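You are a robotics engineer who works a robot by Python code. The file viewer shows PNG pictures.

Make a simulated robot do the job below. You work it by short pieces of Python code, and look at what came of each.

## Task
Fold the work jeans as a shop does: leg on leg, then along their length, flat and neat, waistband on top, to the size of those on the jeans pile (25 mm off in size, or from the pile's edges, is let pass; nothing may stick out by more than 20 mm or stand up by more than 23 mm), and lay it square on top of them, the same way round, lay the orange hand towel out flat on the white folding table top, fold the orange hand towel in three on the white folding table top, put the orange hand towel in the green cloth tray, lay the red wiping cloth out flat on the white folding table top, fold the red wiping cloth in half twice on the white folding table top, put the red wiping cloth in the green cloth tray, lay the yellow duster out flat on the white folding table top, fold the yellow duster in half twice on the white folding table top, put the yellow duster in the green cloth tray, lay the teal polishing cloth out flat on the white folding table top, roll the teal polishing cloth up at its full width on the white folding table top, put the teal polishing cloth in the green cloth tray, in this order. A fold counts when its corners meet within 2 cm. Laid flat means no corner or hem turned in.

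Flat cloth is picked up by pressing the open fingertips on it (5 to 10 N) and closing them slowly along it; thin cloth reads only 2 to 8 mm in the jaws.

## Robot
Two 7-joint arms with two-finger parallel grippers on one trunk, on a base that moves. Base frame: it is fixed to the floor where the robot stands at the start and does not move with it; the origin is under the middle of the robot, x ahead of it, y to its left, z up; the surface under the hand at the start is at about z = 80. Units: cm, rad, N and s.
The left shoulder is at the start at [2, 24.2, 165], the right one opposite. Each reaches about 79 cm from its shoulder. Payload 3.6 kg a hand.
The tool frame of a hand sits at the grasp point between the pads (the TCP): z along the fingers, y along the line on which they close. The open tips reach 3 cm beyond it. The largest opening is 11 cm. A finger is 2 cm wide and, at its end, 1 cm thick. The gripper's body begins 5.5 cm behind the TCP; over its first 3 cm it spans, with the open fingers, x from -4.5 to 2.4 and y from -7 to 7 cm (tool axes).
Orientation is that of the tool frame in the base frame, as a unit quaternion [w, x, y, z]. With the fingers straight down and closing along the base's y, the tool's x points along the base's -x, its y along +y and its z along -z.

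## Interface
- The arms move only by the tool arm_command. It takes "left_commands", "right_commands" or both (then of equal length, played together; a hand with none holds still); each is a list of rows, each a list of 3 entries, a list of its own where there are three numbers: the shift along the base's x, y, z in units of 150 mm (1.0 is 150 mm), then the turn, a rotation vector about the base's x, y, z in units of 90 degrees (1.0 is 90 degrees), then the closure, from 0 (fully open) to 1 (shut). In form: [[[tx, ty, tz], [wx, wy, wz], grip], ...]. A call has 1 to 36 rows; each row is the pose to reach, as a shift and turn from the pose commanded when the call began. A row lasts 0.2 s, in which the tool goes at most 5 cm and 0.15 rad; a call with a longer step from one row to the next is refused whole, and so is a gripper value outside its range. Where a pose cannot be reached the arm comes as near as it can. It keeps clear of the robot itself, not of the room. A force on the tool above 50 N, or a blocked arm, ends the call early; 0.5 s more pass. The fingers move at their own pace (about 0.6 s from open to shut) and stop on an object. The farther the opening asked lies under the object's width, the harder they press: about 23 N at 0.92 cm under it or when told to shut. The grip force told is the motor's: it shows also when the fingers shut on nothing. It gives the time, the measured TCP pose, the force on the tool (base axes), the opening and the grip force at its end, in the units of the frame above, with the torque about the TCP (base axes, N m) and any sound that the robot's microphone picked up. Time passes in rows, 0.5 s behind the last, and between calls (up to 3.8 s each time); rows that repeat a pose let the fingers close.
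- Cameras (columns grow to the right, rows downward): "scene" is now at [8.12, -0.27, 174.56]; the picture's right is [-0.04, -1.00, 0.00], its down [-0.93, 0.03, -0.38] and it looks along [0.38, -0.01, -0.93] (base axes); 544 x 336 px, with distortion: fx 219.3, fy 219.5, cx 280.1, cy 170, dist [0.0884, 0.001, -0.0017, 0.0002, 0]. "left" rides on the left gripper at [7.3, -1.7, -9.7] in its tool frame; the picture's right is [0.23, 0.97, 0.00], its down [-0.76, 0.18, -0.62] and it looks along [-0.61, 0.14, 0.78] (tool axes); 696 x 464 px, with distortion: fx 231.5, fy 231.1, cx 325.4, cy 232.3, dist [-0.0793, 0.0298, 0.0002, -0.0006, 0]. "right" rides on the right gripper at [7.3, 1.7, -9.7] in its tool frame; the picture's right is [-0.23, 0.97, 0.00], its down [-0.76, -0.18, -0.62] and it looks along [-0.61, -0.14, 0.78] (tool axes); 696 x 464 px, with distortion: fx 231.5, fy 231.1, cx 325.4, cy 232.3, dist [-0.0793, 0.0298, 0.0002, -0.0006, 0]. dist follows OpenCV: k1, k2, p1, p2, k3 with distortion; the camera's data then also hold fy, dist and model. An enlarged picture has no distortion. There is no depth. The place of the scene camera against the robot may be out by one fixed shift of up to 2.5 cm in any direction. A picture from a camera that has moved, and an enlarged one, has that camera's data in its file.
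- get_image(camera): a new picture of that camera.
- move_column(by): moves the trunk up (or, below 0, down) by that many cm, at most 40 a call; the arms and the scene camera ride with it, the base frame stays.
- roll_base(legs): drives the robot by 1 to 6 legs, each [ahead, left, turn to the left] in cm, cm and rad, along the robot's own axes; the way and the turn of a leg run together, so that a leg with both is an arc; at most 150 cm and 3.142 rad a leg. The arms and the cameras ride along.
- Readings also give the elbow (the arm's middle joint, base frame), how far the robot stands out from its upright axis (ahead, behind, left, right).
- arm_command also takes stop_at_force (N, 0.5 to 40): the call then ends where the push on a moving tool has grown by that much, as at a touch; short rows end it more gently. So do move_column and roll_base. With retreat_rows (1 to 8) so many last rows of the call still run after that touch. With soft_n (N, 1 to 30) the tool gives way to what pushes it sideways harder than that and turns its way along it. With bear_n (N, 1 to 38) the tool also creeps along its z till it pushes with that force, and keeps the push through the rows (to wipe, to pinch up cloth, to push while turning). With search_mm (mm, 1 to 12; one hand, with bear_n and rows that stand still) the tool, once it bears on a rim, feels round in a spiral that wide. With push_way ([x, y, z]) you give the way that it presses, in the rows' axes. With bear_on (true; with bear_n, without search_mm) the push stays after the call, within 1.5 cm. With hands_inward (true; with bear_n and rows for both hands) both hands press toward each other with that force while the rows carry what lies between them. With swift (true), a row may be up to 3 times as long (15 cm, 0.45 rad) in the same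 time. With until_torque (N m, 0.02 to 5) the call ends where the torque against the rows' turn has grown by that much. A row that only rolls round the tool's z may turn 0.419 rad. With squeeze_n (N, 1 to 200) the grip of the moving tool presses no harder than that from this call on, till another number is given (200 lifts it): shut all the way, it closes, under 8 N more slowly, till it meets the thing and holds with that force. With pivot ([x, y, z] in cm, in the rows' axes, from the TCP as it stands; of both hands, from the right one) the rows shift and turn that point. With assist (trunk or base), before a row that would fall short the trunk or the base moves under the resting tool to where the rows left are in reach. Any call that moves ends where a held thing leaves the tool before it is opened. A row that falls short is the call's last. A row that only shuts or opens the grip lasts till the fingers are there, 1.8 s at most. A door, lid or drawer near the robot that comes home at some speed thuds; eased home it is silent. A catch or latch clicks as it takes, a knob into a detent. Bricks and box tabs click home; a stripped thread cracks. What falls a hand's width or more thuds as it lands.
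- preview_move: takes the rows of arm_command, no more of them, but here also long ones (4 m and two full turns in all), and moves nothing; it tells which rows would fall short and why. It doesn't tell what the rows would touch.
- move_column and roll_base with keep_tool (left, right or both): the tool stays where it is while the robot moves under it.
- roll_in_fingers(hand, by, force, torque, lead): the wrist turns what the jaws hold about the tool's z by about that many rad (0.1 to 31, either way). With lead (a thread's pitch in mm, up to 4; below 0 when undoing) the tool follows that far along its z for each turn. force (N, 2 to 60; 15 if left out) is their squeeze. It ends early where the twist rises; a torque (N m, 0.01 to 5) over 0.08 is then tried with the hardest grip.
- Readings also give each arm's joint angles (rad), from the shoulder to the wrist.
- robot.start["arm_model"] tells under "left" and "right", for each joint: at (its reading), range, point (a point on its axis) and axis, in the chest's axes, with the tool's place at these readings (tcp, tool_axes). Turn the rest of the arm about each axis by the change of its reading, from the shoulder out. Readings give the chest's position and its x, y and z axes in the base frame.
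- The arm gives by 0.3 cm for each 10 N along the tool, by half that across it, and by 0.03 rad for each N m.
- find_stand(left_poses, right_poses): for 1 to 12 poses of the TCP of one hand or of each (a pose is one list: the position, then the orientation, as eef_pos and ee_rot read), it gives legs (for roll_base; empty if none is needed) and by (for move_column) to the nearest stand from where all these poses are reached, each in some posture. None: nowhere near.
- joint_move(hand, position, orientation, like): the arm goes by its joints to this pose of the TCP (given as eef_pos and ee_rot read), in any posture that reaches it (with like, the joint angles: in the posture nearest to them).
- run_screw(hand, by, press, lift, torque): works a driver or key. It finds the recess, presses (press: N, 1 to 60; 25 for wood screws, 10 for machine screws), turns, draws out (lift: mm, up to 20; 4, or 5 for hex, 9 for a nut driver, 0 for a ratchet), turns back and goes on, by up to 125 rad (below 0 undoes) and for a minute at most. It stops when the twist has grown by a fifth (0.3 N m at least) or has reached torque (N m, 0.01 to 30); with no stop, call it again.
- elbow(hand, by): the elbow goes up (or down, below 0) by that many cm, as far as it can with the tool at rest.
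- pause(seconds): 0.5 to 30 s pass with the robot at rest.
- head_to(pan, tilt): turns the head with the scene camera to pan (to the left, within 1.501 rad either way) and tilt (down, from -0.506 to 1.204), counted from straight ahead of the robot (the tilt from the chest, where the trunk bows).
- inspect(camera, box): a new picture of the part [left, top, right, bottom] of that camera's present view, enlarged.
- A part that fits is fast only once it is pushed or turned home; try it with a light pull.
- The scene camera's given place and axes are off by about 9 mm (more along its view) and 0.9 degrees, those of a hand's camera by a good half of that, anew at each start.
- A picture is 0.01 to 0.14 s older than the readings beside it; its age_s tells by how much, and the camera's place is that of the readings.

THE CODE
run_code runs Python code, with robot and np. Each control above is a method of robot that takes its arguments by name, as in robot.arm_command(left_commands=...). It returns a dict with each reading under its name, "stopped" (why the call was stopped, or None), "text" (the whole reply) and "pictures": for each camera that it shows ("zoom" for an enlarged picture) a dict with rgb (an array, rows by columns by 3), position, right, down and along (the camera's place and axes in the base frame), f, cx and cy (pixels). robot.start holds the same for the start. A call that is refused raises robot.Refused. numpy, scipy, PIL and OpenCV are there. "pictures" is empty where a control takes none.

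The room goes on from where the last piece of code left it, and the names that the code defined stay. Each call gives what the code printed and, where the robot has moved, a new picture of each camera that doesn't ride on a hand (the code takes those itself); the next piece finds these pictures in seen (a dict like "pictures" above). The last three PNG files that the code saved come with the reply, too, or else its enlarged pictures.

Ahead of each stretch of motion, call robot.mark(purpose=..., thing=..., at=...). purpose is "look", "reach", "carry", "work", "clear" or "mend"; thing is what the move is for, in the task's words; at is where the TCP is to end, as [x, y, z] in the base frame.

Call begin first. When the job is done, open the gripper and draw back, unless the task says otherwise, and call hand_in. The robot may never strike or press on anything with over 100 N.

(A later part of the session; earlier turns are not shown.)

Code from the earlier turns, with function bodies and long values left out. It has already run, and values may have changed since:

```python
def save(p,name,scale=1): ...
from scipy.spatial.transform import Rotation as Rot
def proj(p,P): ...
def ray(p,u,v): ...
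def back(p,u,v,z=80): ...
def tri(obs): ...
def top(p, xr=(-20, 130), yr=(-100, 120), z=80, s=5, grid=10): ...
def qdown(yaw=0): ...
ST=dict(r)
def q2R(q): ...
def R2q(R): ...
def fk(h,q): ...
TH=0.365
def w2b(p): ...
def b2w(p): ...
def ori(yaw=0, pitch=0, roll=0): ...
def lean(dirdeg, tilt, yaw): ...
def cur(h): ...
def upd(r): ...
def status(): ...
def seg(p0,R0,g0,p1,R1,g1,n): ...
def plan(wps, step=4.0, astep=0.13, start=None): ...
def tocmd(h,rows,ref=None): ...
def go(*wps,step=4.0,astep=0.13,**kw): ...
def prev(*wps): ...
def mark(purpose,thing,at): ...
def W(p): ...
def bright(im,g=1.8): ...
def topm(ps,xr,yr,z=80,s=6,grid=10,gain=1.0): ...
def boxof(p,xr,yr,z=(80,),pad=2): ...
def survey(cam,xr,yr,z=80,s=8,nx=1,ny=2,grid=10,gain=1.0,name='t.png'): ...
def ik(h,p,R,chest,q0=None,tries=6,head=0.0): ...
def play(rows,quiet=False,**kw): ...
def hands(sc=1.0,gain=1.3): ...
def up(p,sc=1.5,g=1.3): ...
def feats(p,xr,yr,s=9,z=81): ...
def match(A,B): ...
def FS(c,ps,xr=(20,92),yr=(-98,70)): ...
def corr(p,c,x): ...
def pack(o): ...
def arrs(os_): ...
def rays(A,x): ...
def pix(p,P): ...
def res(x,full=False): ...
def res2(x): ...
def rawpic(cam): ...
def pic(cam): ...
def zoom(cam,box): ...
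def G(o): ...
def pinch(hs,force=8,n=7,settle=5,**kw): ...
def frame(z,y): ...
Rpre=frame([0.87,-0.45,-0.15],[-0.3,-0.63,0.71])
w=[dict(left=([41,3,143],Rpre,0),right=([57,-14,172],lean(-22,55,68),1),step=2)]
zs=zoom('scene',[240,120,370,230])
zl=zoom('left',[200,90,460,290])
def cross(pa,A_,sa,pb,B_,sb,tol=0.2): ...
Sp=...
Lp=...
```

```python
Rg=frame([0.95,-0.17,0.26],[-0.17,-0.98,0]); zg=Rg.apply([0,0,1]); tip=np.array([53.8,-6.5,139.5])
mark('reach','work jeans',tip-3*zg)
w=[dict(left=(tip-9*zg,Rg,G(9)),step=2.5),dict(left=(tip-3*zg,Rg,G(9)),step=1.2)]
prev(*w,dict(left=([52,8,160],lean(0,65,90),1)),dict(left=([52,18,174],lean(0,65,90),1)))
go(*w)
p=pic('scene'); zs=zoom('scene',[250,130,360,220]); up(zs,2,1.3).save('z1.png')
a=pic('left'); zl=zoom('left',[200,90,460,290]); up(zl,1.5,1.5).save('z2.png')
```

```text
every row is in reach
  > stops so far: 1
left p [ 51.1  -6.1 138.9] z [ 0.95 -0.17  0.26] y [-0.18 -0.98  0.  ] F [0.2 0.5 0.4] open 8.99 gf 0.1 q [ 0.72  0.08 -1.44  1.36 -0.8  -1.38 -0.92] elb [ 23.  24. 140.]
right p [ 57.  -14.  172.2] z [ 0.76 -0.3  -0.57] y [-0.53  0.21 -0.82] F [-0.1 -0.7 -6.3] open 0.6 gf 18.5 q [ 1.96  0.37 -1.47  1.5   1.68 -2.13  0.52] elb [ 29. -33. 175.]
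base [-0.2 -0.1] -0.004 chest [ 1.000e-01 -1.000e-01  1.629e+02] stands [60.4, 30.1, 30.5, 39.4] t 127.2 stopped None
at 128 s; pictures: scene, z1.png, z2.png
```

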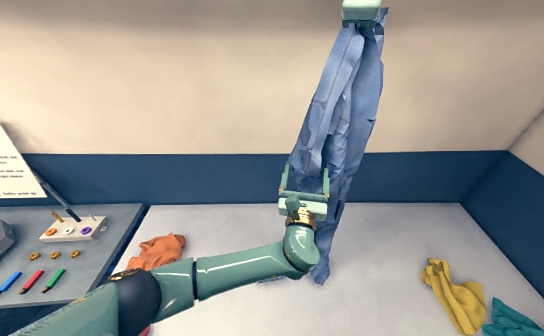

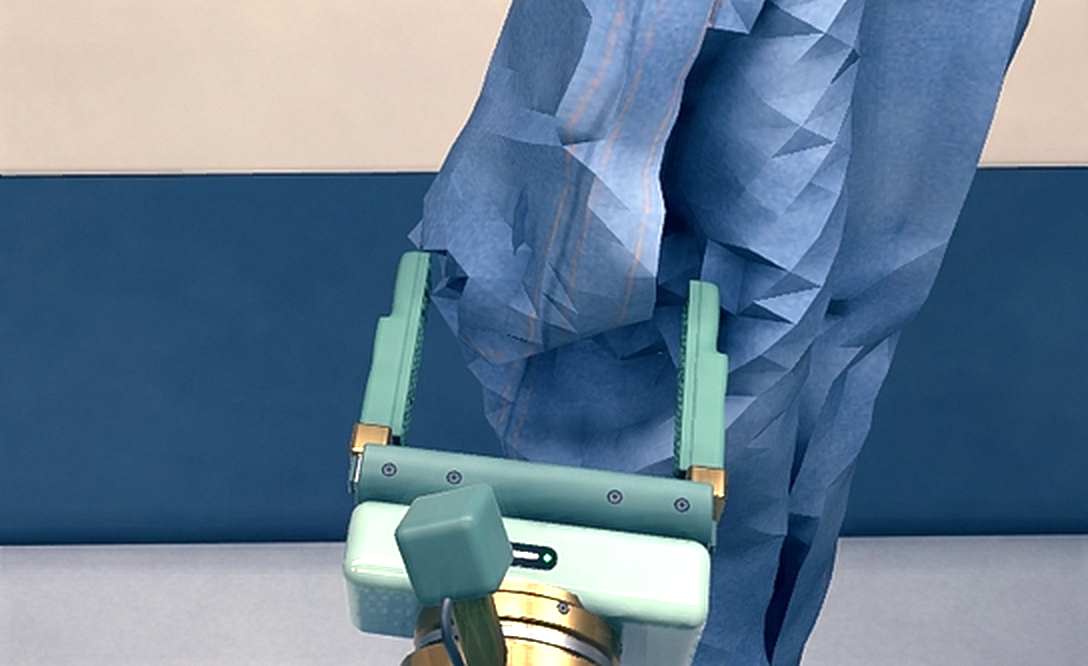

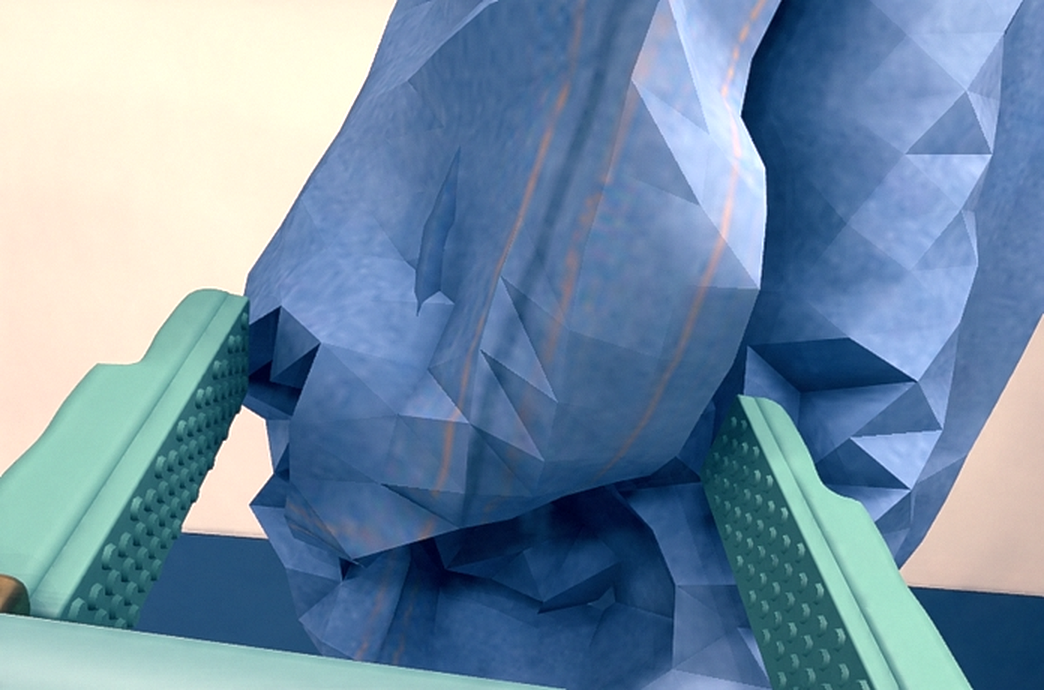

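```python
t2=tip+np.array([0.9,-0.3,0.3])-3*zg
go(dict(left=(t2,Rg,G(8.5)),n=2),dict(left=(None,None,1),n=7),dict(left=(),n=3))
hands()
p=pic('scene'); zs=zoom('scene',[250,130,360,220]); up(zs,2,1.3).save('z1.png')
```

```text
> stops so far: 1
left p [ 51.9  -6.2 139. ] z [ 0.95 -0.17  0.26] y [-0.18 -0.98 -0.  ] F [0.  0.  0.8] open 1.08 gf 21.2 q [ 0.74  0.08 -1.45  1.34 -0.78 -1.37 -0.91] elb [ 23.  23. 140.]
right p [ 56.9 -14.  172.2] z [ 0.76 -0.3  -0.57] y [-0.53  0.21 -0.82] F [-0.2 -0.3 -5.6] open 0.6 gf 17.1 q [ 1.96  0.37 -1.47  1.51  1.68 -2.13  0.53] elb [ 29. -33. 175.]
base [-0.2 -0.1] -0.004 chest [ 2.000e-01 -1.000e-01  1.633e+02] stands [60.3, 30.1, 30.4, 39.4] t 138.9 stopped None
at 139 s; pictures: scene, hands.png, z1.png
```

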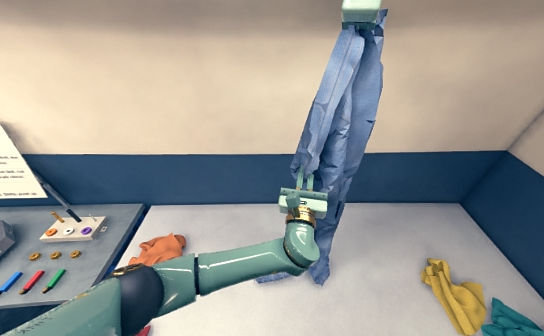

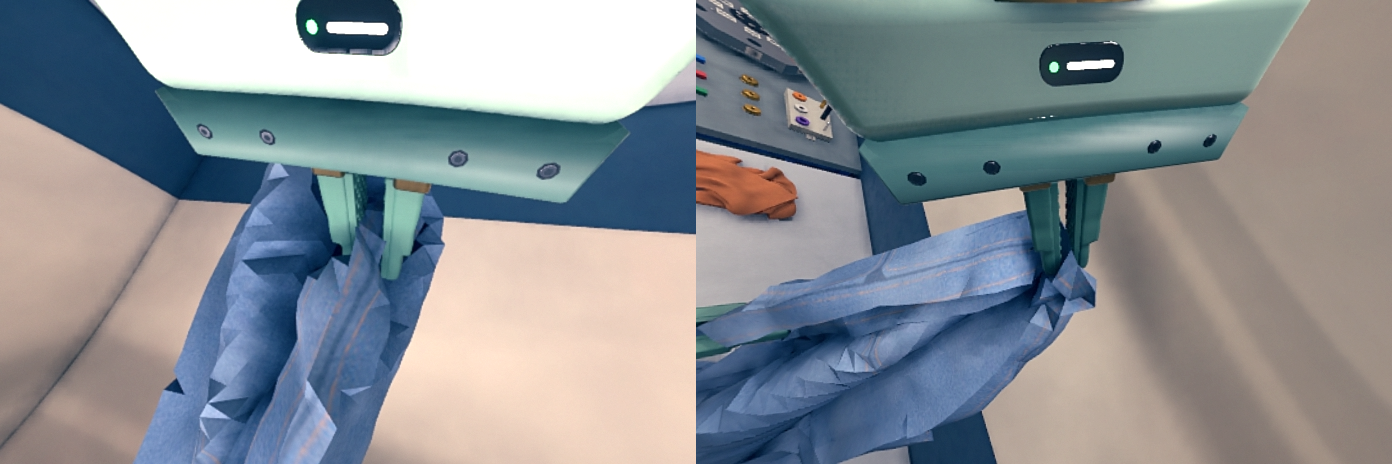

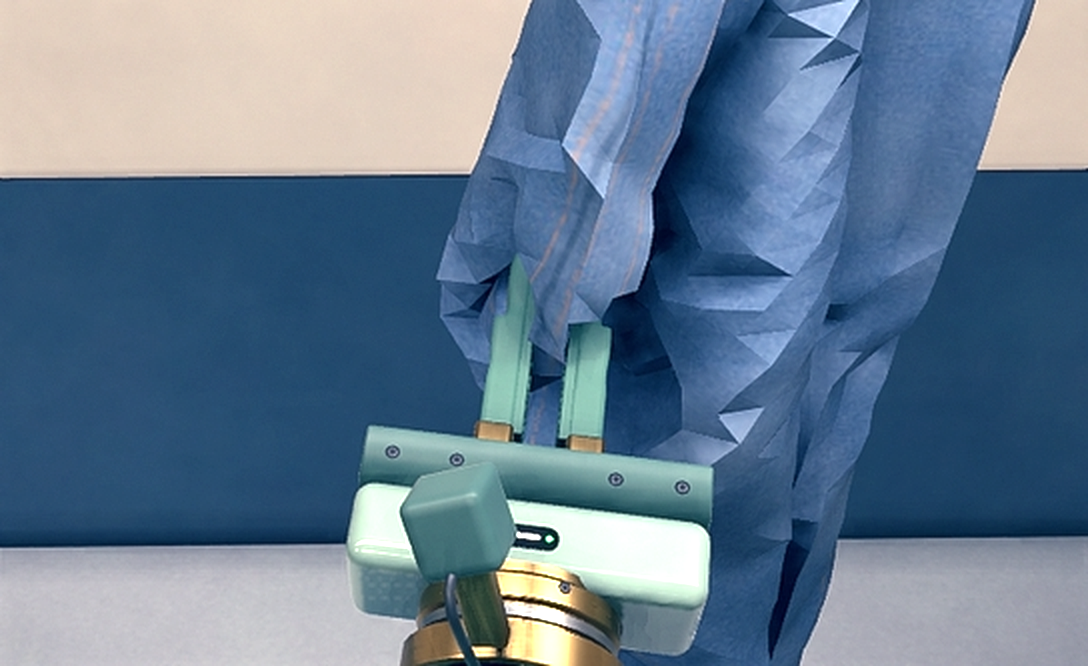

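```python
mark('carry','work jeans',[55,11,178])
RLf=lean(0,68,90); RRf=lean(0,68,90)
def slerp(A,B,s): return Rot.from_rotvec((B*A.inv()).as_rotvec()*s)*A
pR0,RR0=cur('right'); pL0,RL0=cur('left'); w=[]
for s_ in (0.25,0.5,0.75,1.0):
    pR=pR0+(np.array([55,-20,178])-pR0)*s_; ang=np.radians(14+(90-14)*s_)
    RR=slerp(RR0,RRf,s_); RL=slerp(RL0,RLf,s_); tR=pR+RR.apply([0,0,2])
    tL=tR+np.array([-5*(1-s_),30.5*np.sin(ang),-30.5*np.cos(ang)])
    w.append(dict(left=(tL-RL.apply([0,0,2]),RL,1),right=(pR,RR,1),step=2.8))
prev(*w); go(*w)
r=upd(robot.pause(seconds=1))
hands()
p=pic('scene'); z=zoom('scene',[130,0,480,300]); up(z,2,1.1).save('z1.png')
```

```text
every row is in reach
  > stops so far: 1
left p [ 55.   10.6 178. ] z [ 0.93 -0.01 -0.37] y [-0.37 -0.   -0.93] F [-0.3 -0.5 -3.8] open 0.94 gf 18.6 q [ 1.92  0.49 -1.3   1.73  1.41 -1.83 -2.98] elb [ 29.  36. 174.]
right p [ 54.8 -20.1 178.2] z [ 0.93  0.   -0.37] y [-0.37  0.   -0.93] F [-0.1  0.4 -2.5] open 0.62 gf 17.1 q [ 1.88  0.73 -1.24  1.81  1.42 -1.72 -0.03] elb [ 25. -43. 172.]
base [-0.2 -0.1] -0.004 chest [ 2.000e-01 -1.000e-01  1.634e+02] stands [58.3, 30.1, 43.1, 50.1] t 143.1 stopped None
at 146 s; pictures: scene, hands.png, z1.png
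```

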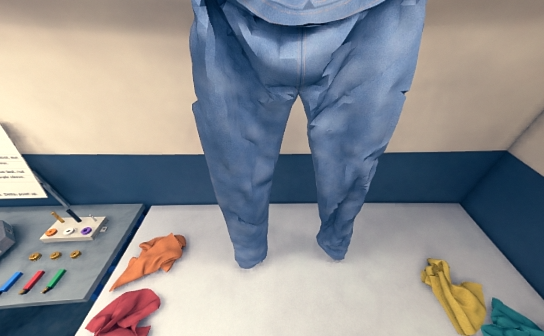

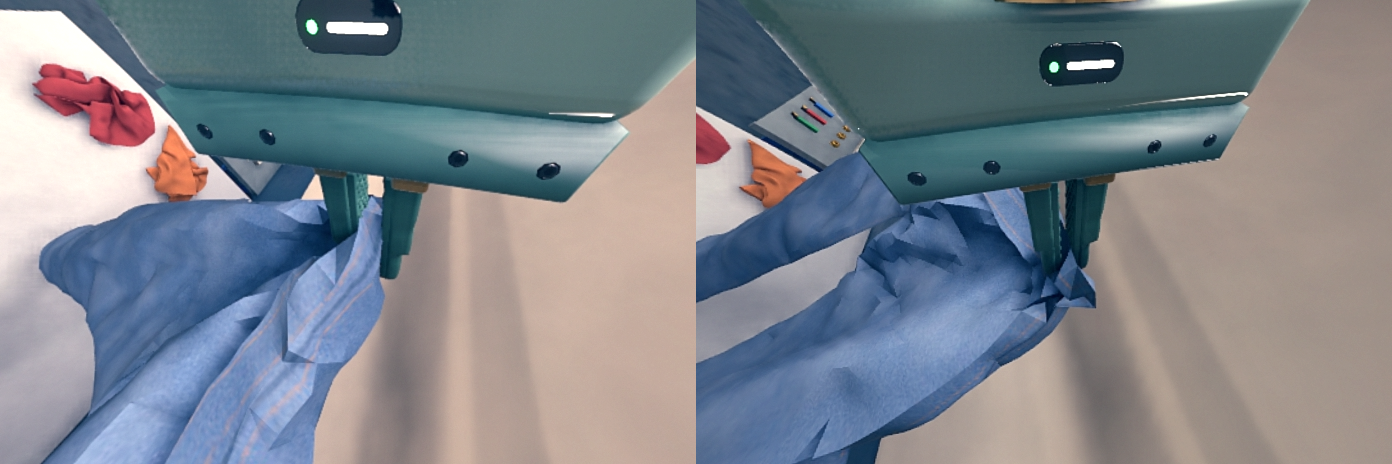

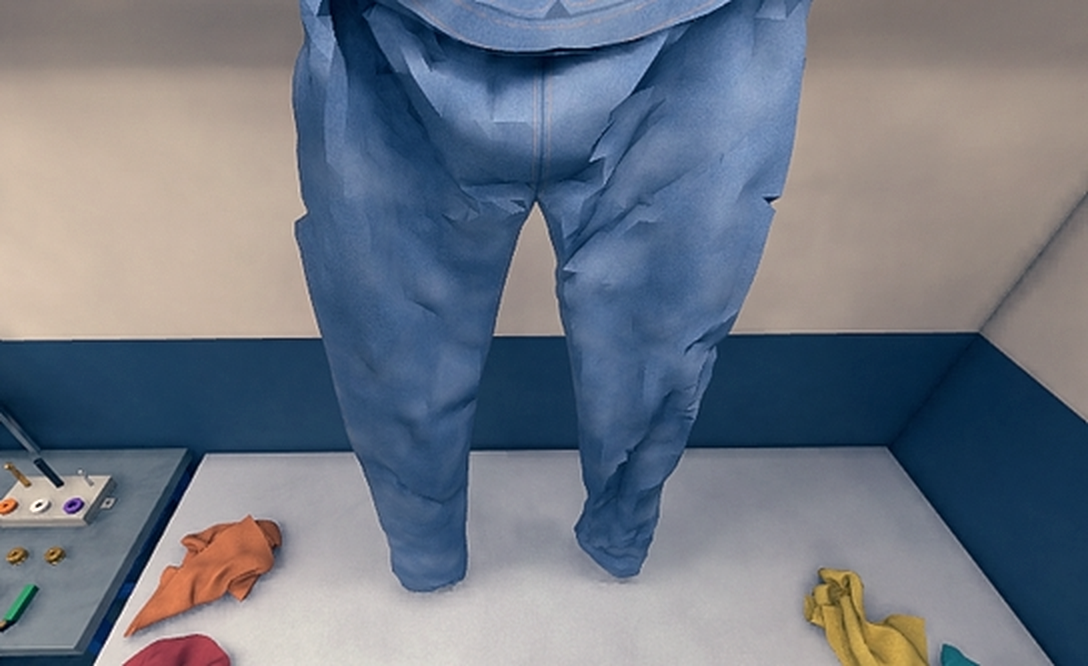

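```python
mark('work','work jeans',[55,13,179])
go(dict(left=([55,14,179],lean(0,68,88),1),right=([55,-23,179],None,1),step=0.5),stop_at_force=3)
p=pic('scene'); z=zoom('scene',[170,0,450,170]); up(z,2,1.1).save('z1.png')
z=zoom('scene',[190,140,400,280]); up(z,2,1.2).save('z2.png')
hands()
```

```text
> stops so far: 1 | stopped in row 6 (right hand): the force on the tool changed by as much as was asked; the commanded pose now lies on the row's line, as far along as the tool got
STOPPED stopped in row 6 (right hand): the force on the tool changed by as much as was asked; the commanded pose now lies on the row's line, as far along as the tool got
left p [ 55.1  12.3 178.5] z [ 0.93 -0.   -0.38] y [-0.38  0.02 -0.93] F [ 0.1 -1.9 -3.2] open 0.66 gf 11.9 q [ 2.03  0.55 -1.43  1.74  1.45 -1.73 -3.  ] elb [ 27.  38. 176.]
right p [ 55.1 -21.6 178.5] z [ 0.93  0.   -0.37] y [-0.37  0.   -0.93] F [ 0.6  1.5 -3.5] open 0.62 gf 17.4 q [ 1.88  0.76 -1.23  1.8   1.42 -1.7  -0.07] elb [ 25. -44. 171.]
base [-0.2 -0.1] -0.004 chest [ 4.000e-01 -1.000e-01  1.634e+02] stands [58.6, 30.1, 44.5, 50.9] t 147.5 stopped stopped in row 6 (right hand): the force on the tool changed by as much as was asked; the commanded pose now lies on the row's line, as far along as the tool got
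at 149 s; pictures: scene, z1.png, z2.png, hands.png
```

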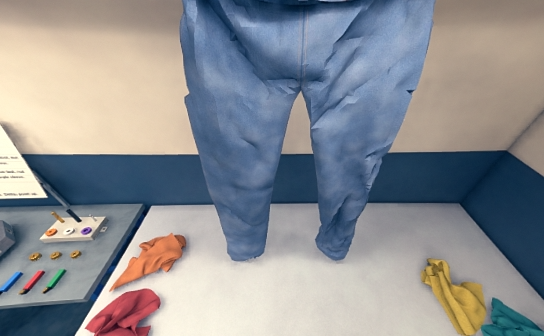

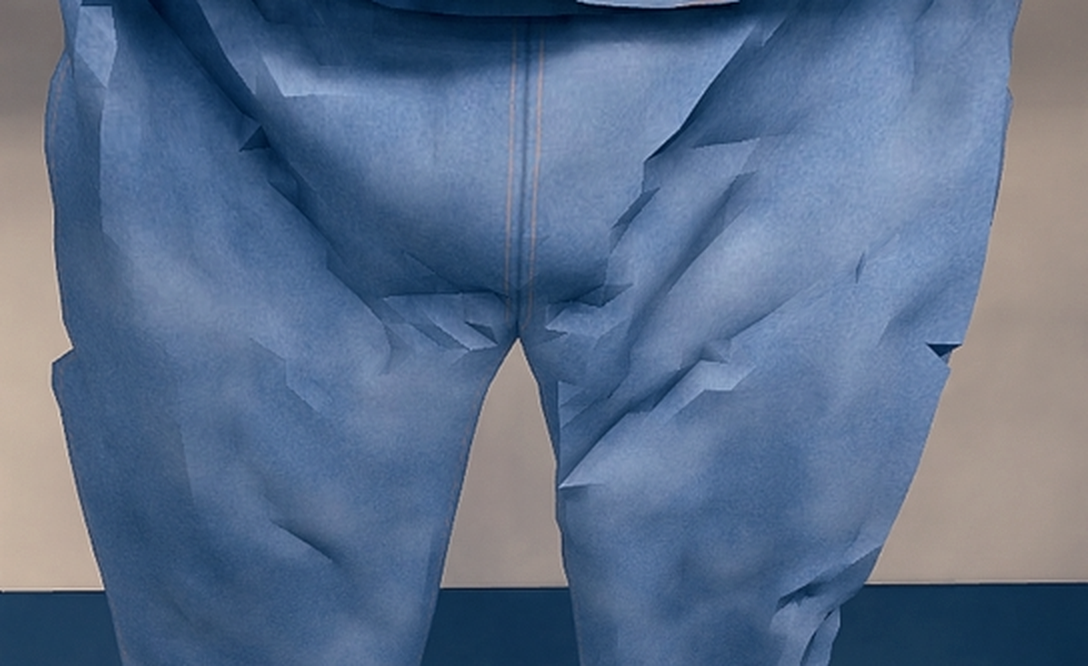

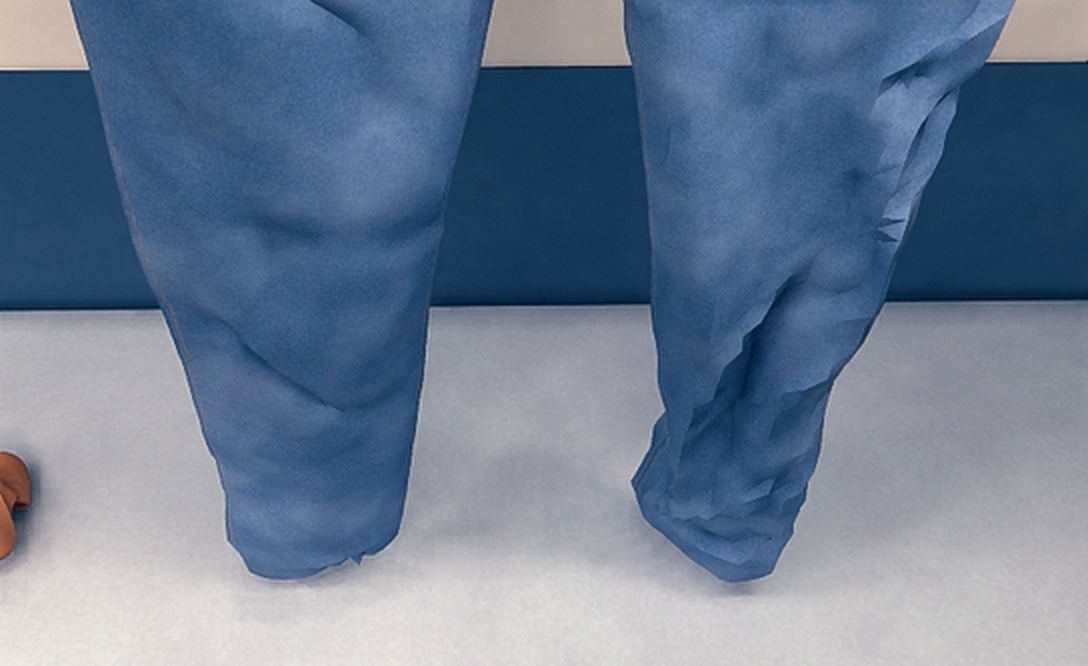

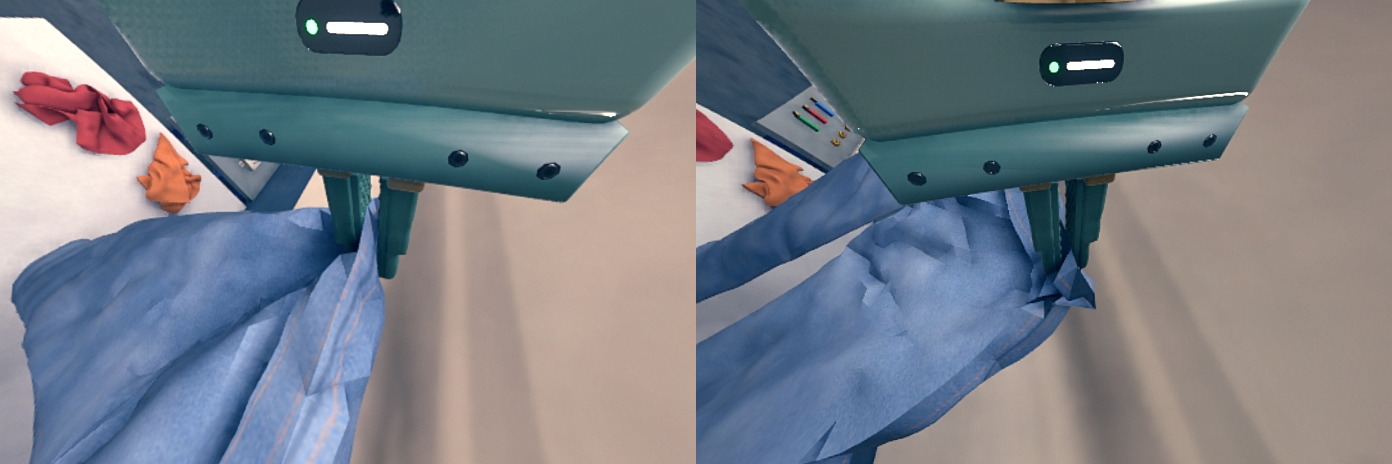

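```python
mark('work','work jeans',[55,12,178])
pl_,Rl_=cur('left'); pr_,Rr_=cur('right'); pl_=pl_+[0,-.4,0]; pr_=pr_+[0,.3,0]
offs=[(-3,0),(5,0),(5,0),(-6,0),(-6,0),(5,0),(5,0),(-6,0),(-6,0),(0,0),(0,0),(0,0)]
rows={'left':[(pl_+[a_,0,b_],Rl_,1) for a_,b_ in offs],'right':[(pr_+[a_,0,b_],Rr_,1) for a_,b_ in offs]}
play(rows,swift=True)
r=upd(robot.pause(seconds=2.5))
p=pic('scene'); z=zoom('scene',[170,0,450,170]); up(z,2,1.1).save('z1.png')
z=zoom('scene',[190,140,400,280]); up(z,2,1.2).save('z2.png')
hands()
```

```text
> left hand out of reach, approached as far as the arm can: row 2 (row 2: joint 7 at its end (1 is at the shoulder); short by 2.0 cm and 0.0 rad) | stops so far: 1
OFF ['right']
left p [ 57.7  11.6 178.2] z [ 0.93  0.   -0.37] y [-0.37  0.02 -0.93] F [ 0.4 -0.6 -3.3] open 0.65 gf 11.9 q [ 2.61  0.32 -2.3   1.62  1.57 -0.96 -3.02] elb [ 19.  32. 188.]
right p [ 60.4 -21.2 178.4] z [ 0.93 -0.   -0.37] y [-0.37 -0.   -0.93] F [-0.   1.4 -3.9] open 0.62 gf 17.0 q [ 1.84  0.65 -1.22  1.58  1.32 -1.57 -0.22] elb [ 27. -41. 171.]
base [-0.2 -0.1] -0.004 chest [ 0.000e+00 -1.000e-01  1.631e+02] stands [63.8, 30.1, 39.3, 48.4] t 152.0 stopped None
at 157 s; pictures: scene, z1.png, z2.png, hands.png
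```

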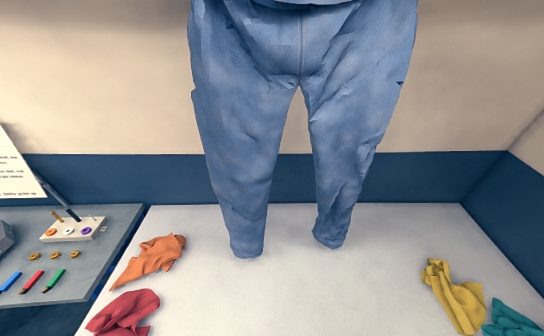

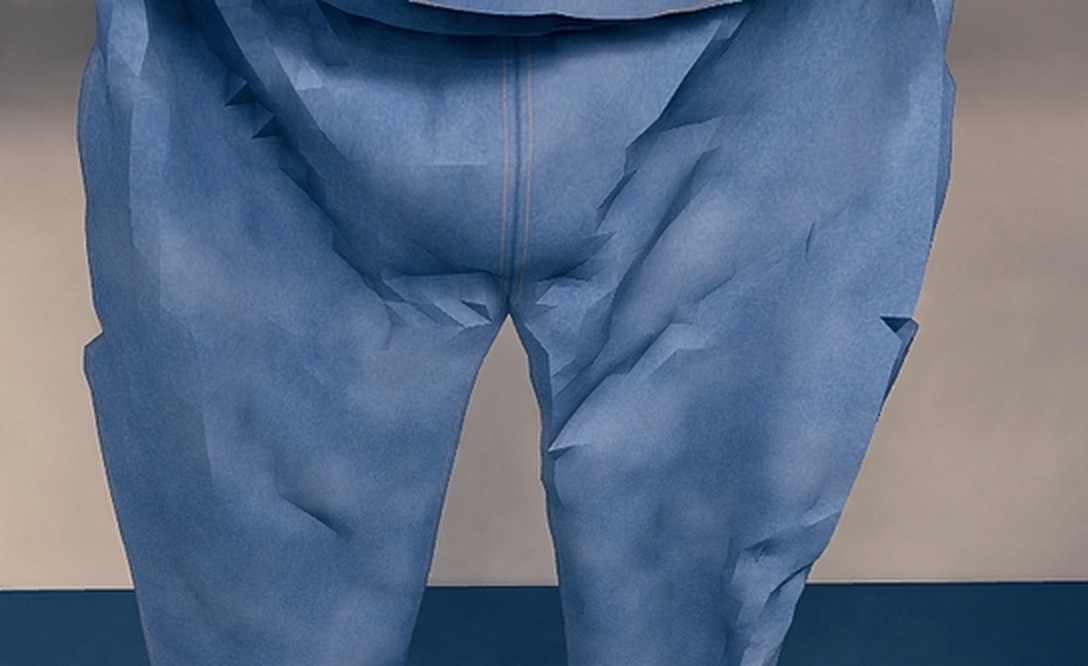

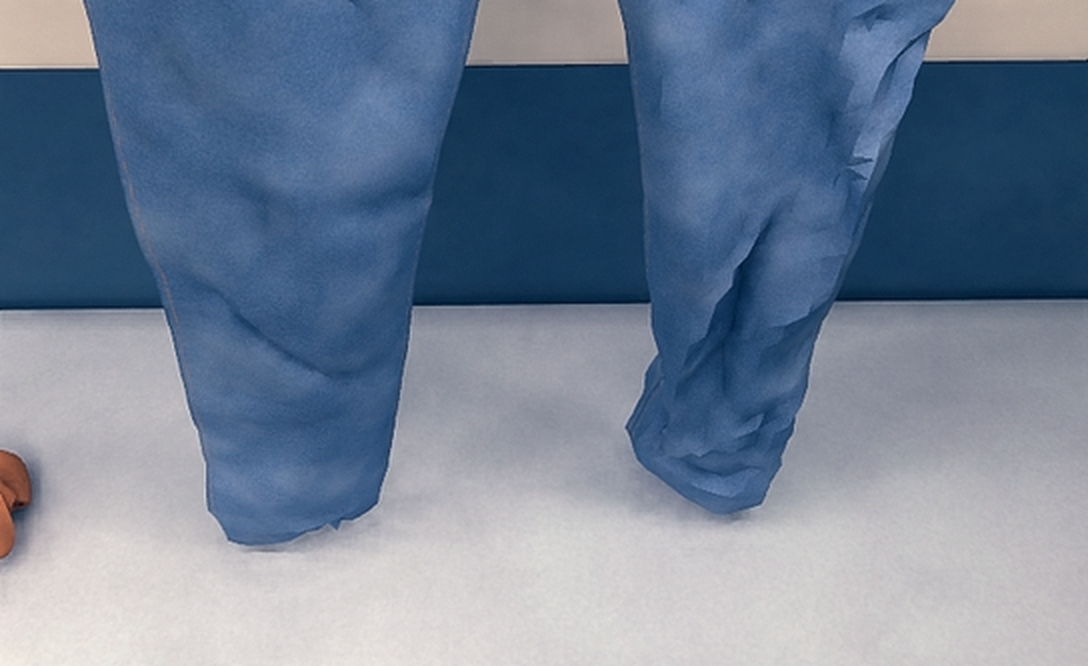

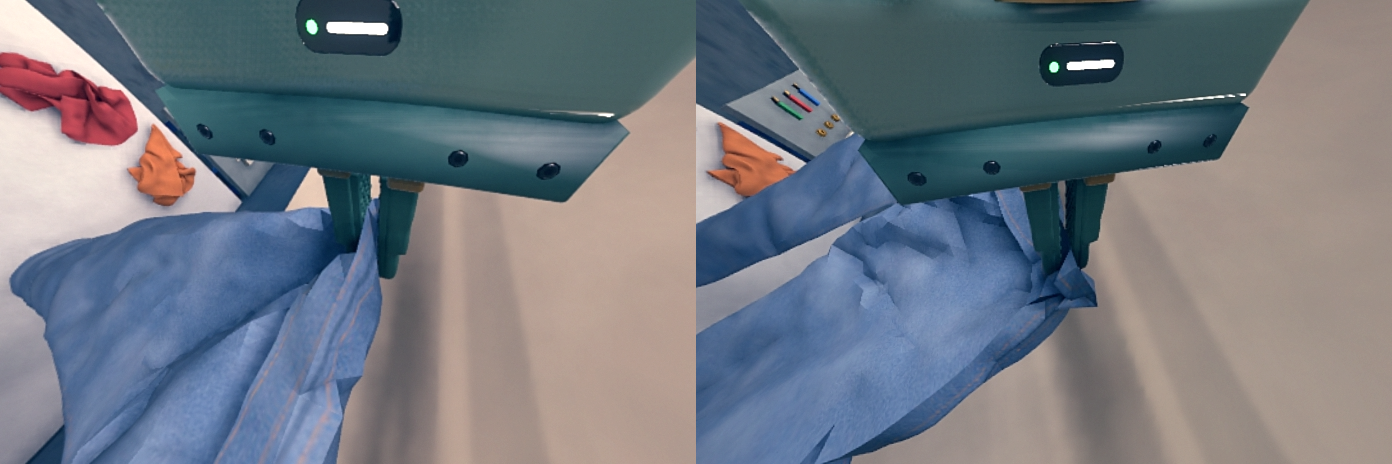

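```python
def basepose():
    x,y,a=ST['robot x, y, heading']; p=b2w([x,y,0]); return p[0],p[1],a-TH
def drive(u,v,hd=0.0,**kw):
    u0,v0,a0=basepose(); d=Rot.from_euler('z',-a0).apply([u-u0,v-v0,0]); da=np.radians(hd)-a0
    if abs(da)>1e-3:  # arc compensation
        k=(da/2)/np.sin(da/2); d=Rot.from_euler('z',-da/2).apply(d)*k
    r=upd(robot.roll_base(legs=[[float(d[0]),float(d[1]),float(da)]],**kw))
    extra=[l for l in r['text'].split('\n') if l.strip() and 'joints allow' not in l and not any(l.startswith(k) for k in('time_s','left_','right_','trunk tr','robot x','stands out','chest ','head pan','stops so far'))]
    if extra: print('  >',' | '.join(extra))
    status(); return r
def pairwp(c,ang,half,z,RL,RR,**kw):
    # c: midpoint of the two pinches, ang: heading of left->right band direction (deg)
    d=np.array([np.cos(np.radians(ang)),np.sin(np.radians(ang)),0]); m=np.array([c[0],c[1],z])
    return dict(left=(m-half*d-RL.apply([0,0,2]),RL,1),right=(m+half*d-RR.apply([0,0,2]),RR,1),**kw)
mark('carry','work jeans',[30,-52,178])
drive(0,-16,0)
w=[]
for s_ in (0.2,0.4,0.6,0.8,1.0):
    w.append(pairwp((61-13*s_,-21-33*s_),-90+90*s_,16.2,177.7,lean(-70*s_,70+5*s_,90+90*s_),lean(-25*s_,70+5*s_,90+90*s_),step=2.5))
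prev(*w)
```

```text
left p [ 57.8  -4.9 178.3] z [ 0.93  0.   -0.38] y [-0.38  0.02 -0.93] F [ 0.  -1.4 -2.9] open 0.66 gf 11.9 q [ 2.61  0.32 -2.3   1.62  1.58 -0.96 -3.02] elb [ 19.  16. 188.]
right p [ 60.5 -37.6 178.2] z [ 0.93  0.   -0.37] y [-0.37  0.   -0.93] F [-0.8  0.4 -2.7] open 0.61 gf 17.6 q [ 1.84  0.65 -1.22  1.58  1.32 -1.57 -0.22] elb [ 27. -57. 171.]
base [ -0.1 -15.3] -0.004 chest [  0.4 -16.6 163.1] stands [63.8, 30.2, 38.6, 49.0] t 158.3 stopped None
left hand would fall short: row 23, 24 (row 23: the arm would meet the other arm; short by 1.7 cm and 0.087 rad; the last pose is in reach with the trunk moved by -5.0 cm; with assist the robot looks for a place from which the rows are in reach)
at 159 s; pictures: scene
```

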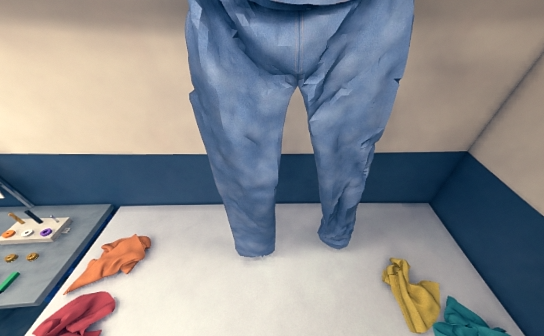

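```python
def mkw(vend,dL,dR,angend=0):
    return [pairwp((61-13*s_,-21+(vend+21)*s_),-90+(90+angend)*s_,16.2,177.7,lean(dL*s_,70+5*s_,90+(90+angend)*s_),lean(dR*s_,70+3*s_,90+(90+angend)*s_),step=2.5) for s_ in (0.2,0.4,0.6,0.8,1.0)]
for args in[(-50,-70,35),(-48,-70,35),(-48,-60,45),(-50,-60,35,-10)]:
    print(args); prev(*mkw(*args))
w=mkw(-50,-60,35,-10)
ch=b2w(ST['chest position'])
for h in('left','right'):
    e,q=ik(h,w[-1][h][0],w[-1][h][1],ch); pts=fk(h,q)[2]; print(h,round(e,2),np.round(q,2),np.round(pts[3]+ch),np.round(pts[5]+ch))
```

```text
(-50, -70, 35)
every row is in reach
(-48, -70, 35)
every row is in reach
(-48, -60, 45)
every row is in reach
(-50, -60, 35, -10)
every row is in reach
left 0.0 [ 2.36 -0.18 -1.56  1.57  1.25 -0.76 -0.64] [ 24.  -1. 185.] [ 22. -30. 183.]
right 0.0 [ 1.71  0.89 -1.    1.04  2.21 -1.23 -2.51] [ 23. -63. 168.] [ 48. -64. 184.]
at 163 s; pictures: scene
```

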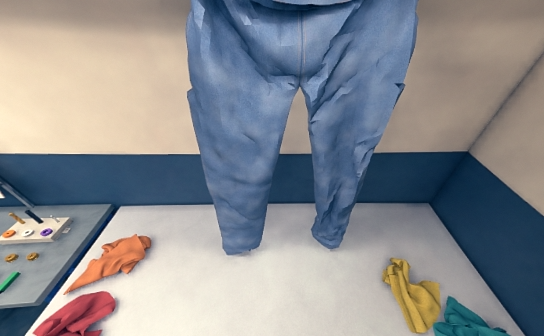

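```python
go(*mkw(-50,-70,35))
r=upd(robot.head_to(pan=-0.1,tilt=0.85))
hands()
p=pic('scene'); z=zoom('scene',[240,100,480,300]); up(z,2,1.2).save('z1.png')
```

```text
> stops so far: 1
left p [ 31.2 -47.5 178.1] z [ 0.34 -0.9  -0.26] y [-0.23 -0.35  0.91] F [ 4.3  0.7 -3.2] open 0.65 gf 11.9 q [ 2.18 -0.22 -1.46  1.44  1.34 -0.67 -0.68] elb [ 27.  -1. 181.]
right p [ 62.4 -50.7 178.2] z [ 0.78  0.55 -0.29] y [ 0.34 -0.77 -0.54] F [-4.3  0.2 -2.5] open 0.59 gf 17.2 q [ 1.63  0.83 -0.85  1.1   2.06 -1.26 -2.59] elb [ 24. -62. 166.]
base [  0.3 -15.8] -0.003 chest [  0.2 -16.  163.1] stands [65.8, 30.2, 30.5, 53.3] t 172.5 stopped None
at 175 s; pictures: scene, hands.png, z1.png
```

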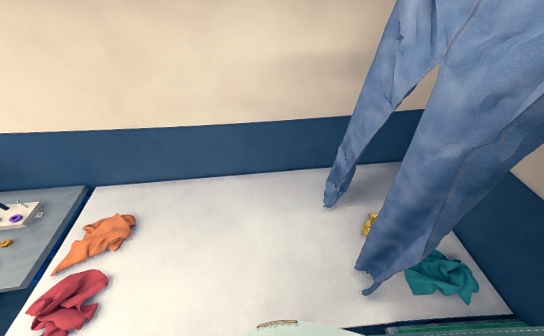

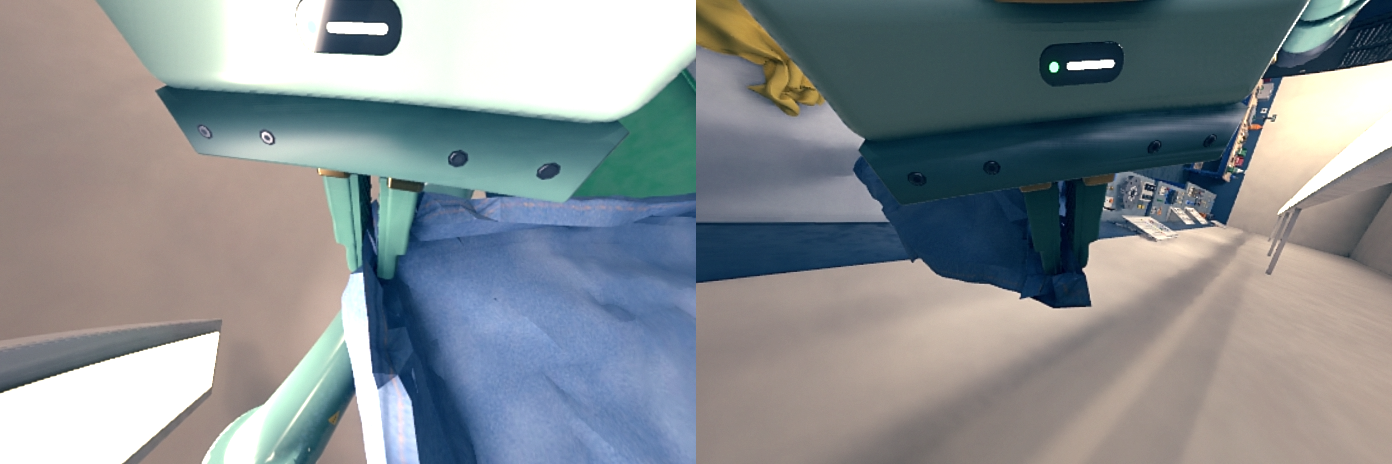

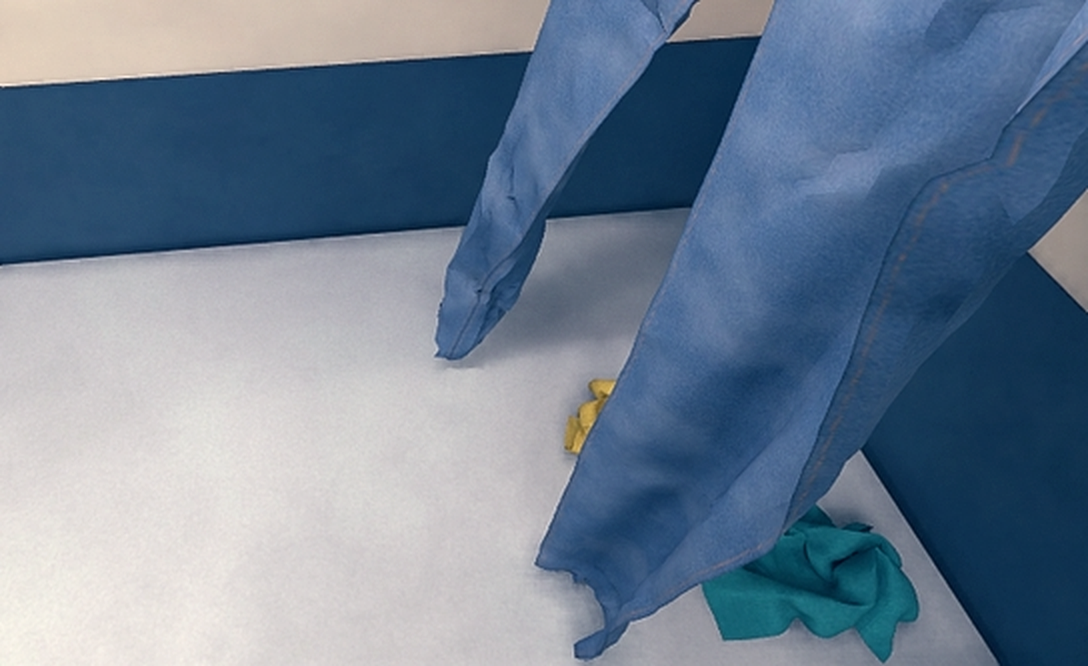

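```python
mark('carry','work jeans',[32,44,84])
H=15.8
wA=[pairwp((48,-48),0,H,174,lean(-70,72,180),lean(35,70,180),step=1.5),pairwp((48,-25),0,H,152,lean(-55,58,180),lean(25,58,180),step=3)]
prev(*wA); go(*wA)
drive(0,6,20,keep_tool='both')
S=survey('scene',(15,92),(-75,10),s=9,ny=2)
```

```text
every row is in reach
  > stops so far: 1
left p [ 31.1 -23.4 153.2] z [ 0.49 -0.7  -0.53] y [-0.23 -0.68  0.69] F [ 1.   1.  -3.3] open 0.64 gf 10.8 q [ 1.92  0.33 -1.84  2.41  0.87 -1.13 -0.25] elb [ 31.  16. 173.]
right p [ 62.2 -25.5 153.2] z [ 0.77  0.36 -0.52] y [ 0.18 -0.92 -0.36] F [-0.8  0.3 -2.2] open 0.58 gf 16.7 q [ 1.34  0.55 -1.23  1.6   1.08 -1.09 -1.72] elb [ 30. -54. 158.]
base [  0.3 -15.8] -0.003 chest [  0.2 -15.8 163. ] stands [65.3, 30.2, 38.9, 45.5] t 178.5 stopped None
  > cut short: leg 1
left p [ 31.3 -23.1 153.2] z [ 0.49 -0.69 -0.53] y [-0.22 -0.69  0.69] F [ 0.6  0.6 -3.1] open 0.64 gf 11.2 q [ 1.9  -0.35 -1.73  1.79  0.98 -0.94 -0.45] elb [ 26.  18. 172.]
right p [ 62.4 -25.  153.2] z [ 0.77  0.37 -0.52] y [ 0.19 -0.91 -0.36] F [-1.5 -0.6 -2.5] open 0.58 gf 16.2 q [ 1.2   1.36 -1.14  1.89  1.31 -0.83 -1.98] elb [ 25. -50. 161.]
base [0.5 0. ] 0.253 chest [  0.8  -0.2 162.9] stands [56.6, 32.2, 30.9, 60.9] t 183.1 stopped None
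at 184 s; pictures: scene, t.png
```

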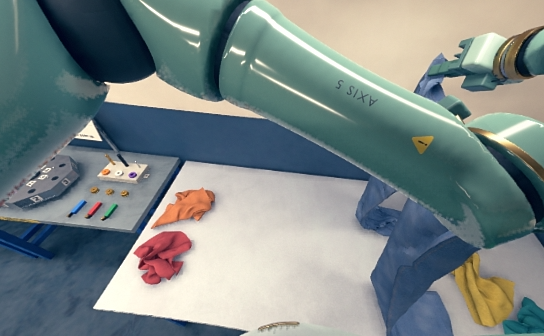

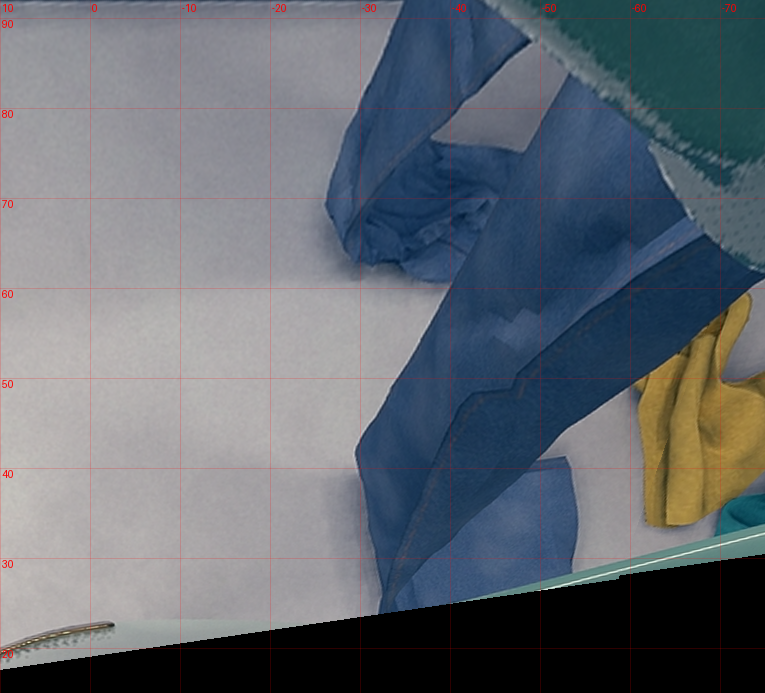

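```python
wC=[pairwp((48,3),0,H,127,lean(-45,50,180),lean(25,52,180),step=3)]
prev(*wC); go(*wC)
r=upd(robot.move_column(by=-22,keep_tool='both')); status()
drive(0,24,36,keep_tool='both')
S=survey('scene',(15,92),(-65,20),s=9,ny=2)
```

```text
left hand would fall short: row 7 (row 7: the arm would meet the robot's body; short by 2.4 cm and 0.017 rad; another posture of the arm reaches the last pose; with assist the robot looks for a place from which the rows are in reach)
  > left hand out of reach, approached as far as the arm can: row 5 (row 5: the arm would meet the robot's body; short by 0.5 cm and 0.0 rad) | stops so far: 1
OFF ['left', 'right']
left p [ 31.1 -13.  143.8] z [ 0.51 -0.64 -0.57] y [-0.21 -0.74  0.65] F [ 1.5  0.4 -1.2] open 0.64 gf 10.8 q [ 1.99 -0.25 -2.09  2.07  0.56 -0.92  0.03] elb [ 26.  21. 173.]
right p [ 62.3 -14.5 143.5] z [ 0.75  0.35 -0.55] y [ 0.17 -0.92 -0.35] F [-1.3  0.1 -1.8] open 0.58 gf 16.7 q [ 1.04  1.07 -1.18  1.87  0.87 -0.92 -1.6 ] elb [ 30. -44. 155.]
base [0.5 0. ] 0.253 chest [ 8.000e-01 -1.000e-01  1.628e+02] stands [59.2, 32.2, 30.7, 57.5] t 186.4 stopped None
left p [ 31.  -13.1 143.9] z [ 0.51 -0.64 -0.57] y [-0.2  -0.74  0.64] F [ 0.9  0.4 -3.3] open 0.64 gf 10.8 q [ 2.84 -0.11 -1.98  2.01  1.13 -0.18 -0.34] elb [  9.  21. 170.]
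right p [ 62.3 -14.7 143.7] z [ 0.75  0.35 -0.55] y [ 0.17 -0.92 -0.35] F [-1.4 -1.3 -2.9] open 0.58 gf 16.8 q [ 1.54  1.04 -1.08  1.85  1.52 -1.42 -1.67] elb [ 33. -43. 142.]
base [0.5 0. ] 0.253 chest [1.300e+00 1.000e-01 1.412e+02] stands [59.1, 32.2, 30.0, 57.2] t 190.3 stopped None
  > cut short: leg 1
left p [ 30.9 -13.1 143.9] z [ 0.51 -0.63 -0.58] y [-0.2  -0.74  0.64] F [ 1.2  0.4 -2.6] open 0.64 gf 10.8 q [ 2.94 -0.26 -1.95  1.88  1.38 -0.08 -0.54] elb [  7.  20. 169.]
right p [ 62.3 -14.7 143.7] z [ 0.75  0.35 -0.56] y [ 0.17 -0.92 -0.35] F [-1.4 -0.1 -2.1] open 0.58 gf 16.7 q [ 1.52  1.23 -1.03  1.92  1.59 -1.39 -1.74] elb [ 32. -42. 142.]
base [0.7 3.4] 0.311 chest [  2.    3.7 140.9] stands [55.9, 32.7, 30.6, 60.0] t 194.1 stopped None
at 194 s; pictures: scene, t.png
```

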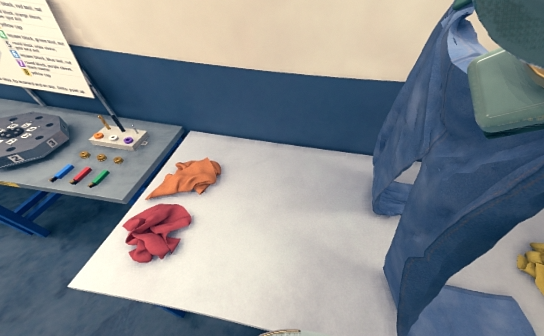

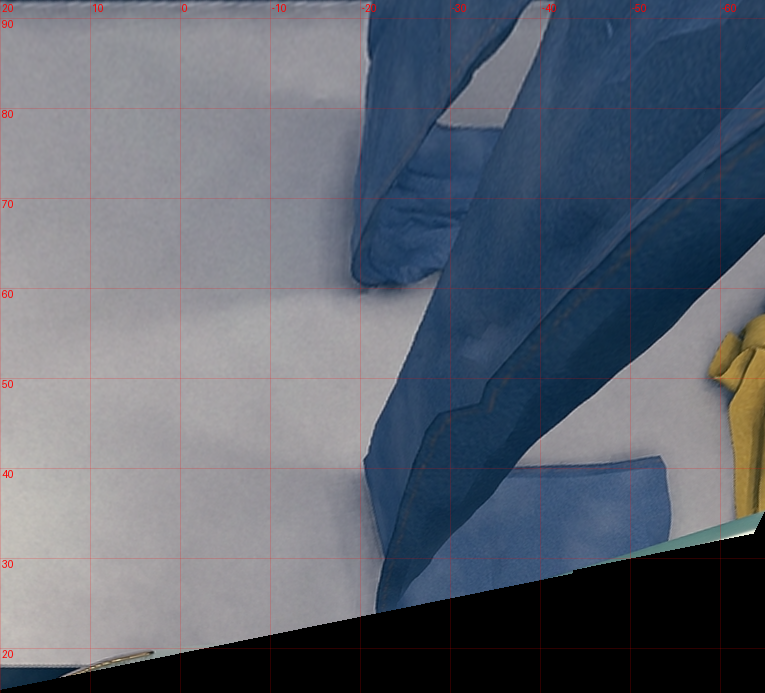

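```python
def check(*wps,step=4.0,astep=0.13,verbose=True):
    rows=plan(list(wps),step,astep); n=len(next(iter(rows.values())))
    if n>36:
        idx=np.unique(np.round(np.linspace(0,n-1,36)).astype(int)); rows={h:[rows[h][i] for i in idx] for h in rows}
    t=robot.preview_move(**{h+'_commands':tocmd(h,rows[h]) for h in rows})['text']
    ok=t.strip().startswith('every row is in reach')
    if not ok and verbose: print('PREVIEW(%d rows):'%n,t)
    return ok
class Abort(Exception): pass
def run(*wps,step=4.0,astep=0.13,**kw):
    if not check(*wps,step=step,astep=astep): raise Abort('preview')
    r=go(*wps,step=step,astep=astep,**kw)
    if r['stopped'] and 'stop_at_force' not in kw: raise Abort(r['stopped'])
    if 'out of reach' in r['text']: raise Abort('short')
    return r
r=upd(robot.elbow(hand='left',by=-25)); print([l for l in r['text'].split('\n') if 'elbow' in l or 'short' in l]); status()
for tl,dl in[(50,-45),(40,-20),(45,0)]:
    print(tl,dl,check(pairwp((48,5),0,H,128,lean(dl,tl,180),lean(25,52,180),step=3)))
```

```text
['left_elbow: [16.63, 33.81, 145.16]', 'right_elbow: [45.16, -27.67, 141.41]']
left p [ 31.  -13.1 143.8] z [ 0.51 -0.63 -0.58] y [-0.2  -0.74  0.64] F [ 1.8 -0.5 -3. ] open 0.61 gf 10.9 q [ 1.71 -0.27 -1.16  1.88  1.49 -1.6  -0.8 ] elb [ 28.  26. 145.]
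right p [ 62.3 -14.7 143.7] z [ 0.75  0.35 -0.56] y [ 0.17 -0.92 -0.35] F [-1.1 -0.  -2.3] open 0.58 gf 16.3 q [ 1.53  1.22 -1.03  1.92  1.6  -1.4  -1.74] elb [ 32. -42. 141.]
base [0.7 3.4] 0.311 chest [  1.9   3.6 140.4] stands [55.9, 32.7, 30.7, 59.9] t 196.5 stopped None
50 -45 True
40 -20 True
PREVIEW(8 rows): left hand would fall short: row 7, 8 (row 7: the arm would meet the robot's body; short by 1.1 cm and 0.035 rad; the last pose is in reach with the trunk moved by -5.0 cm; with assist the robot looks for a place from which the rows are in reach)
45 0 False
at 197 s; pictures: scene
```

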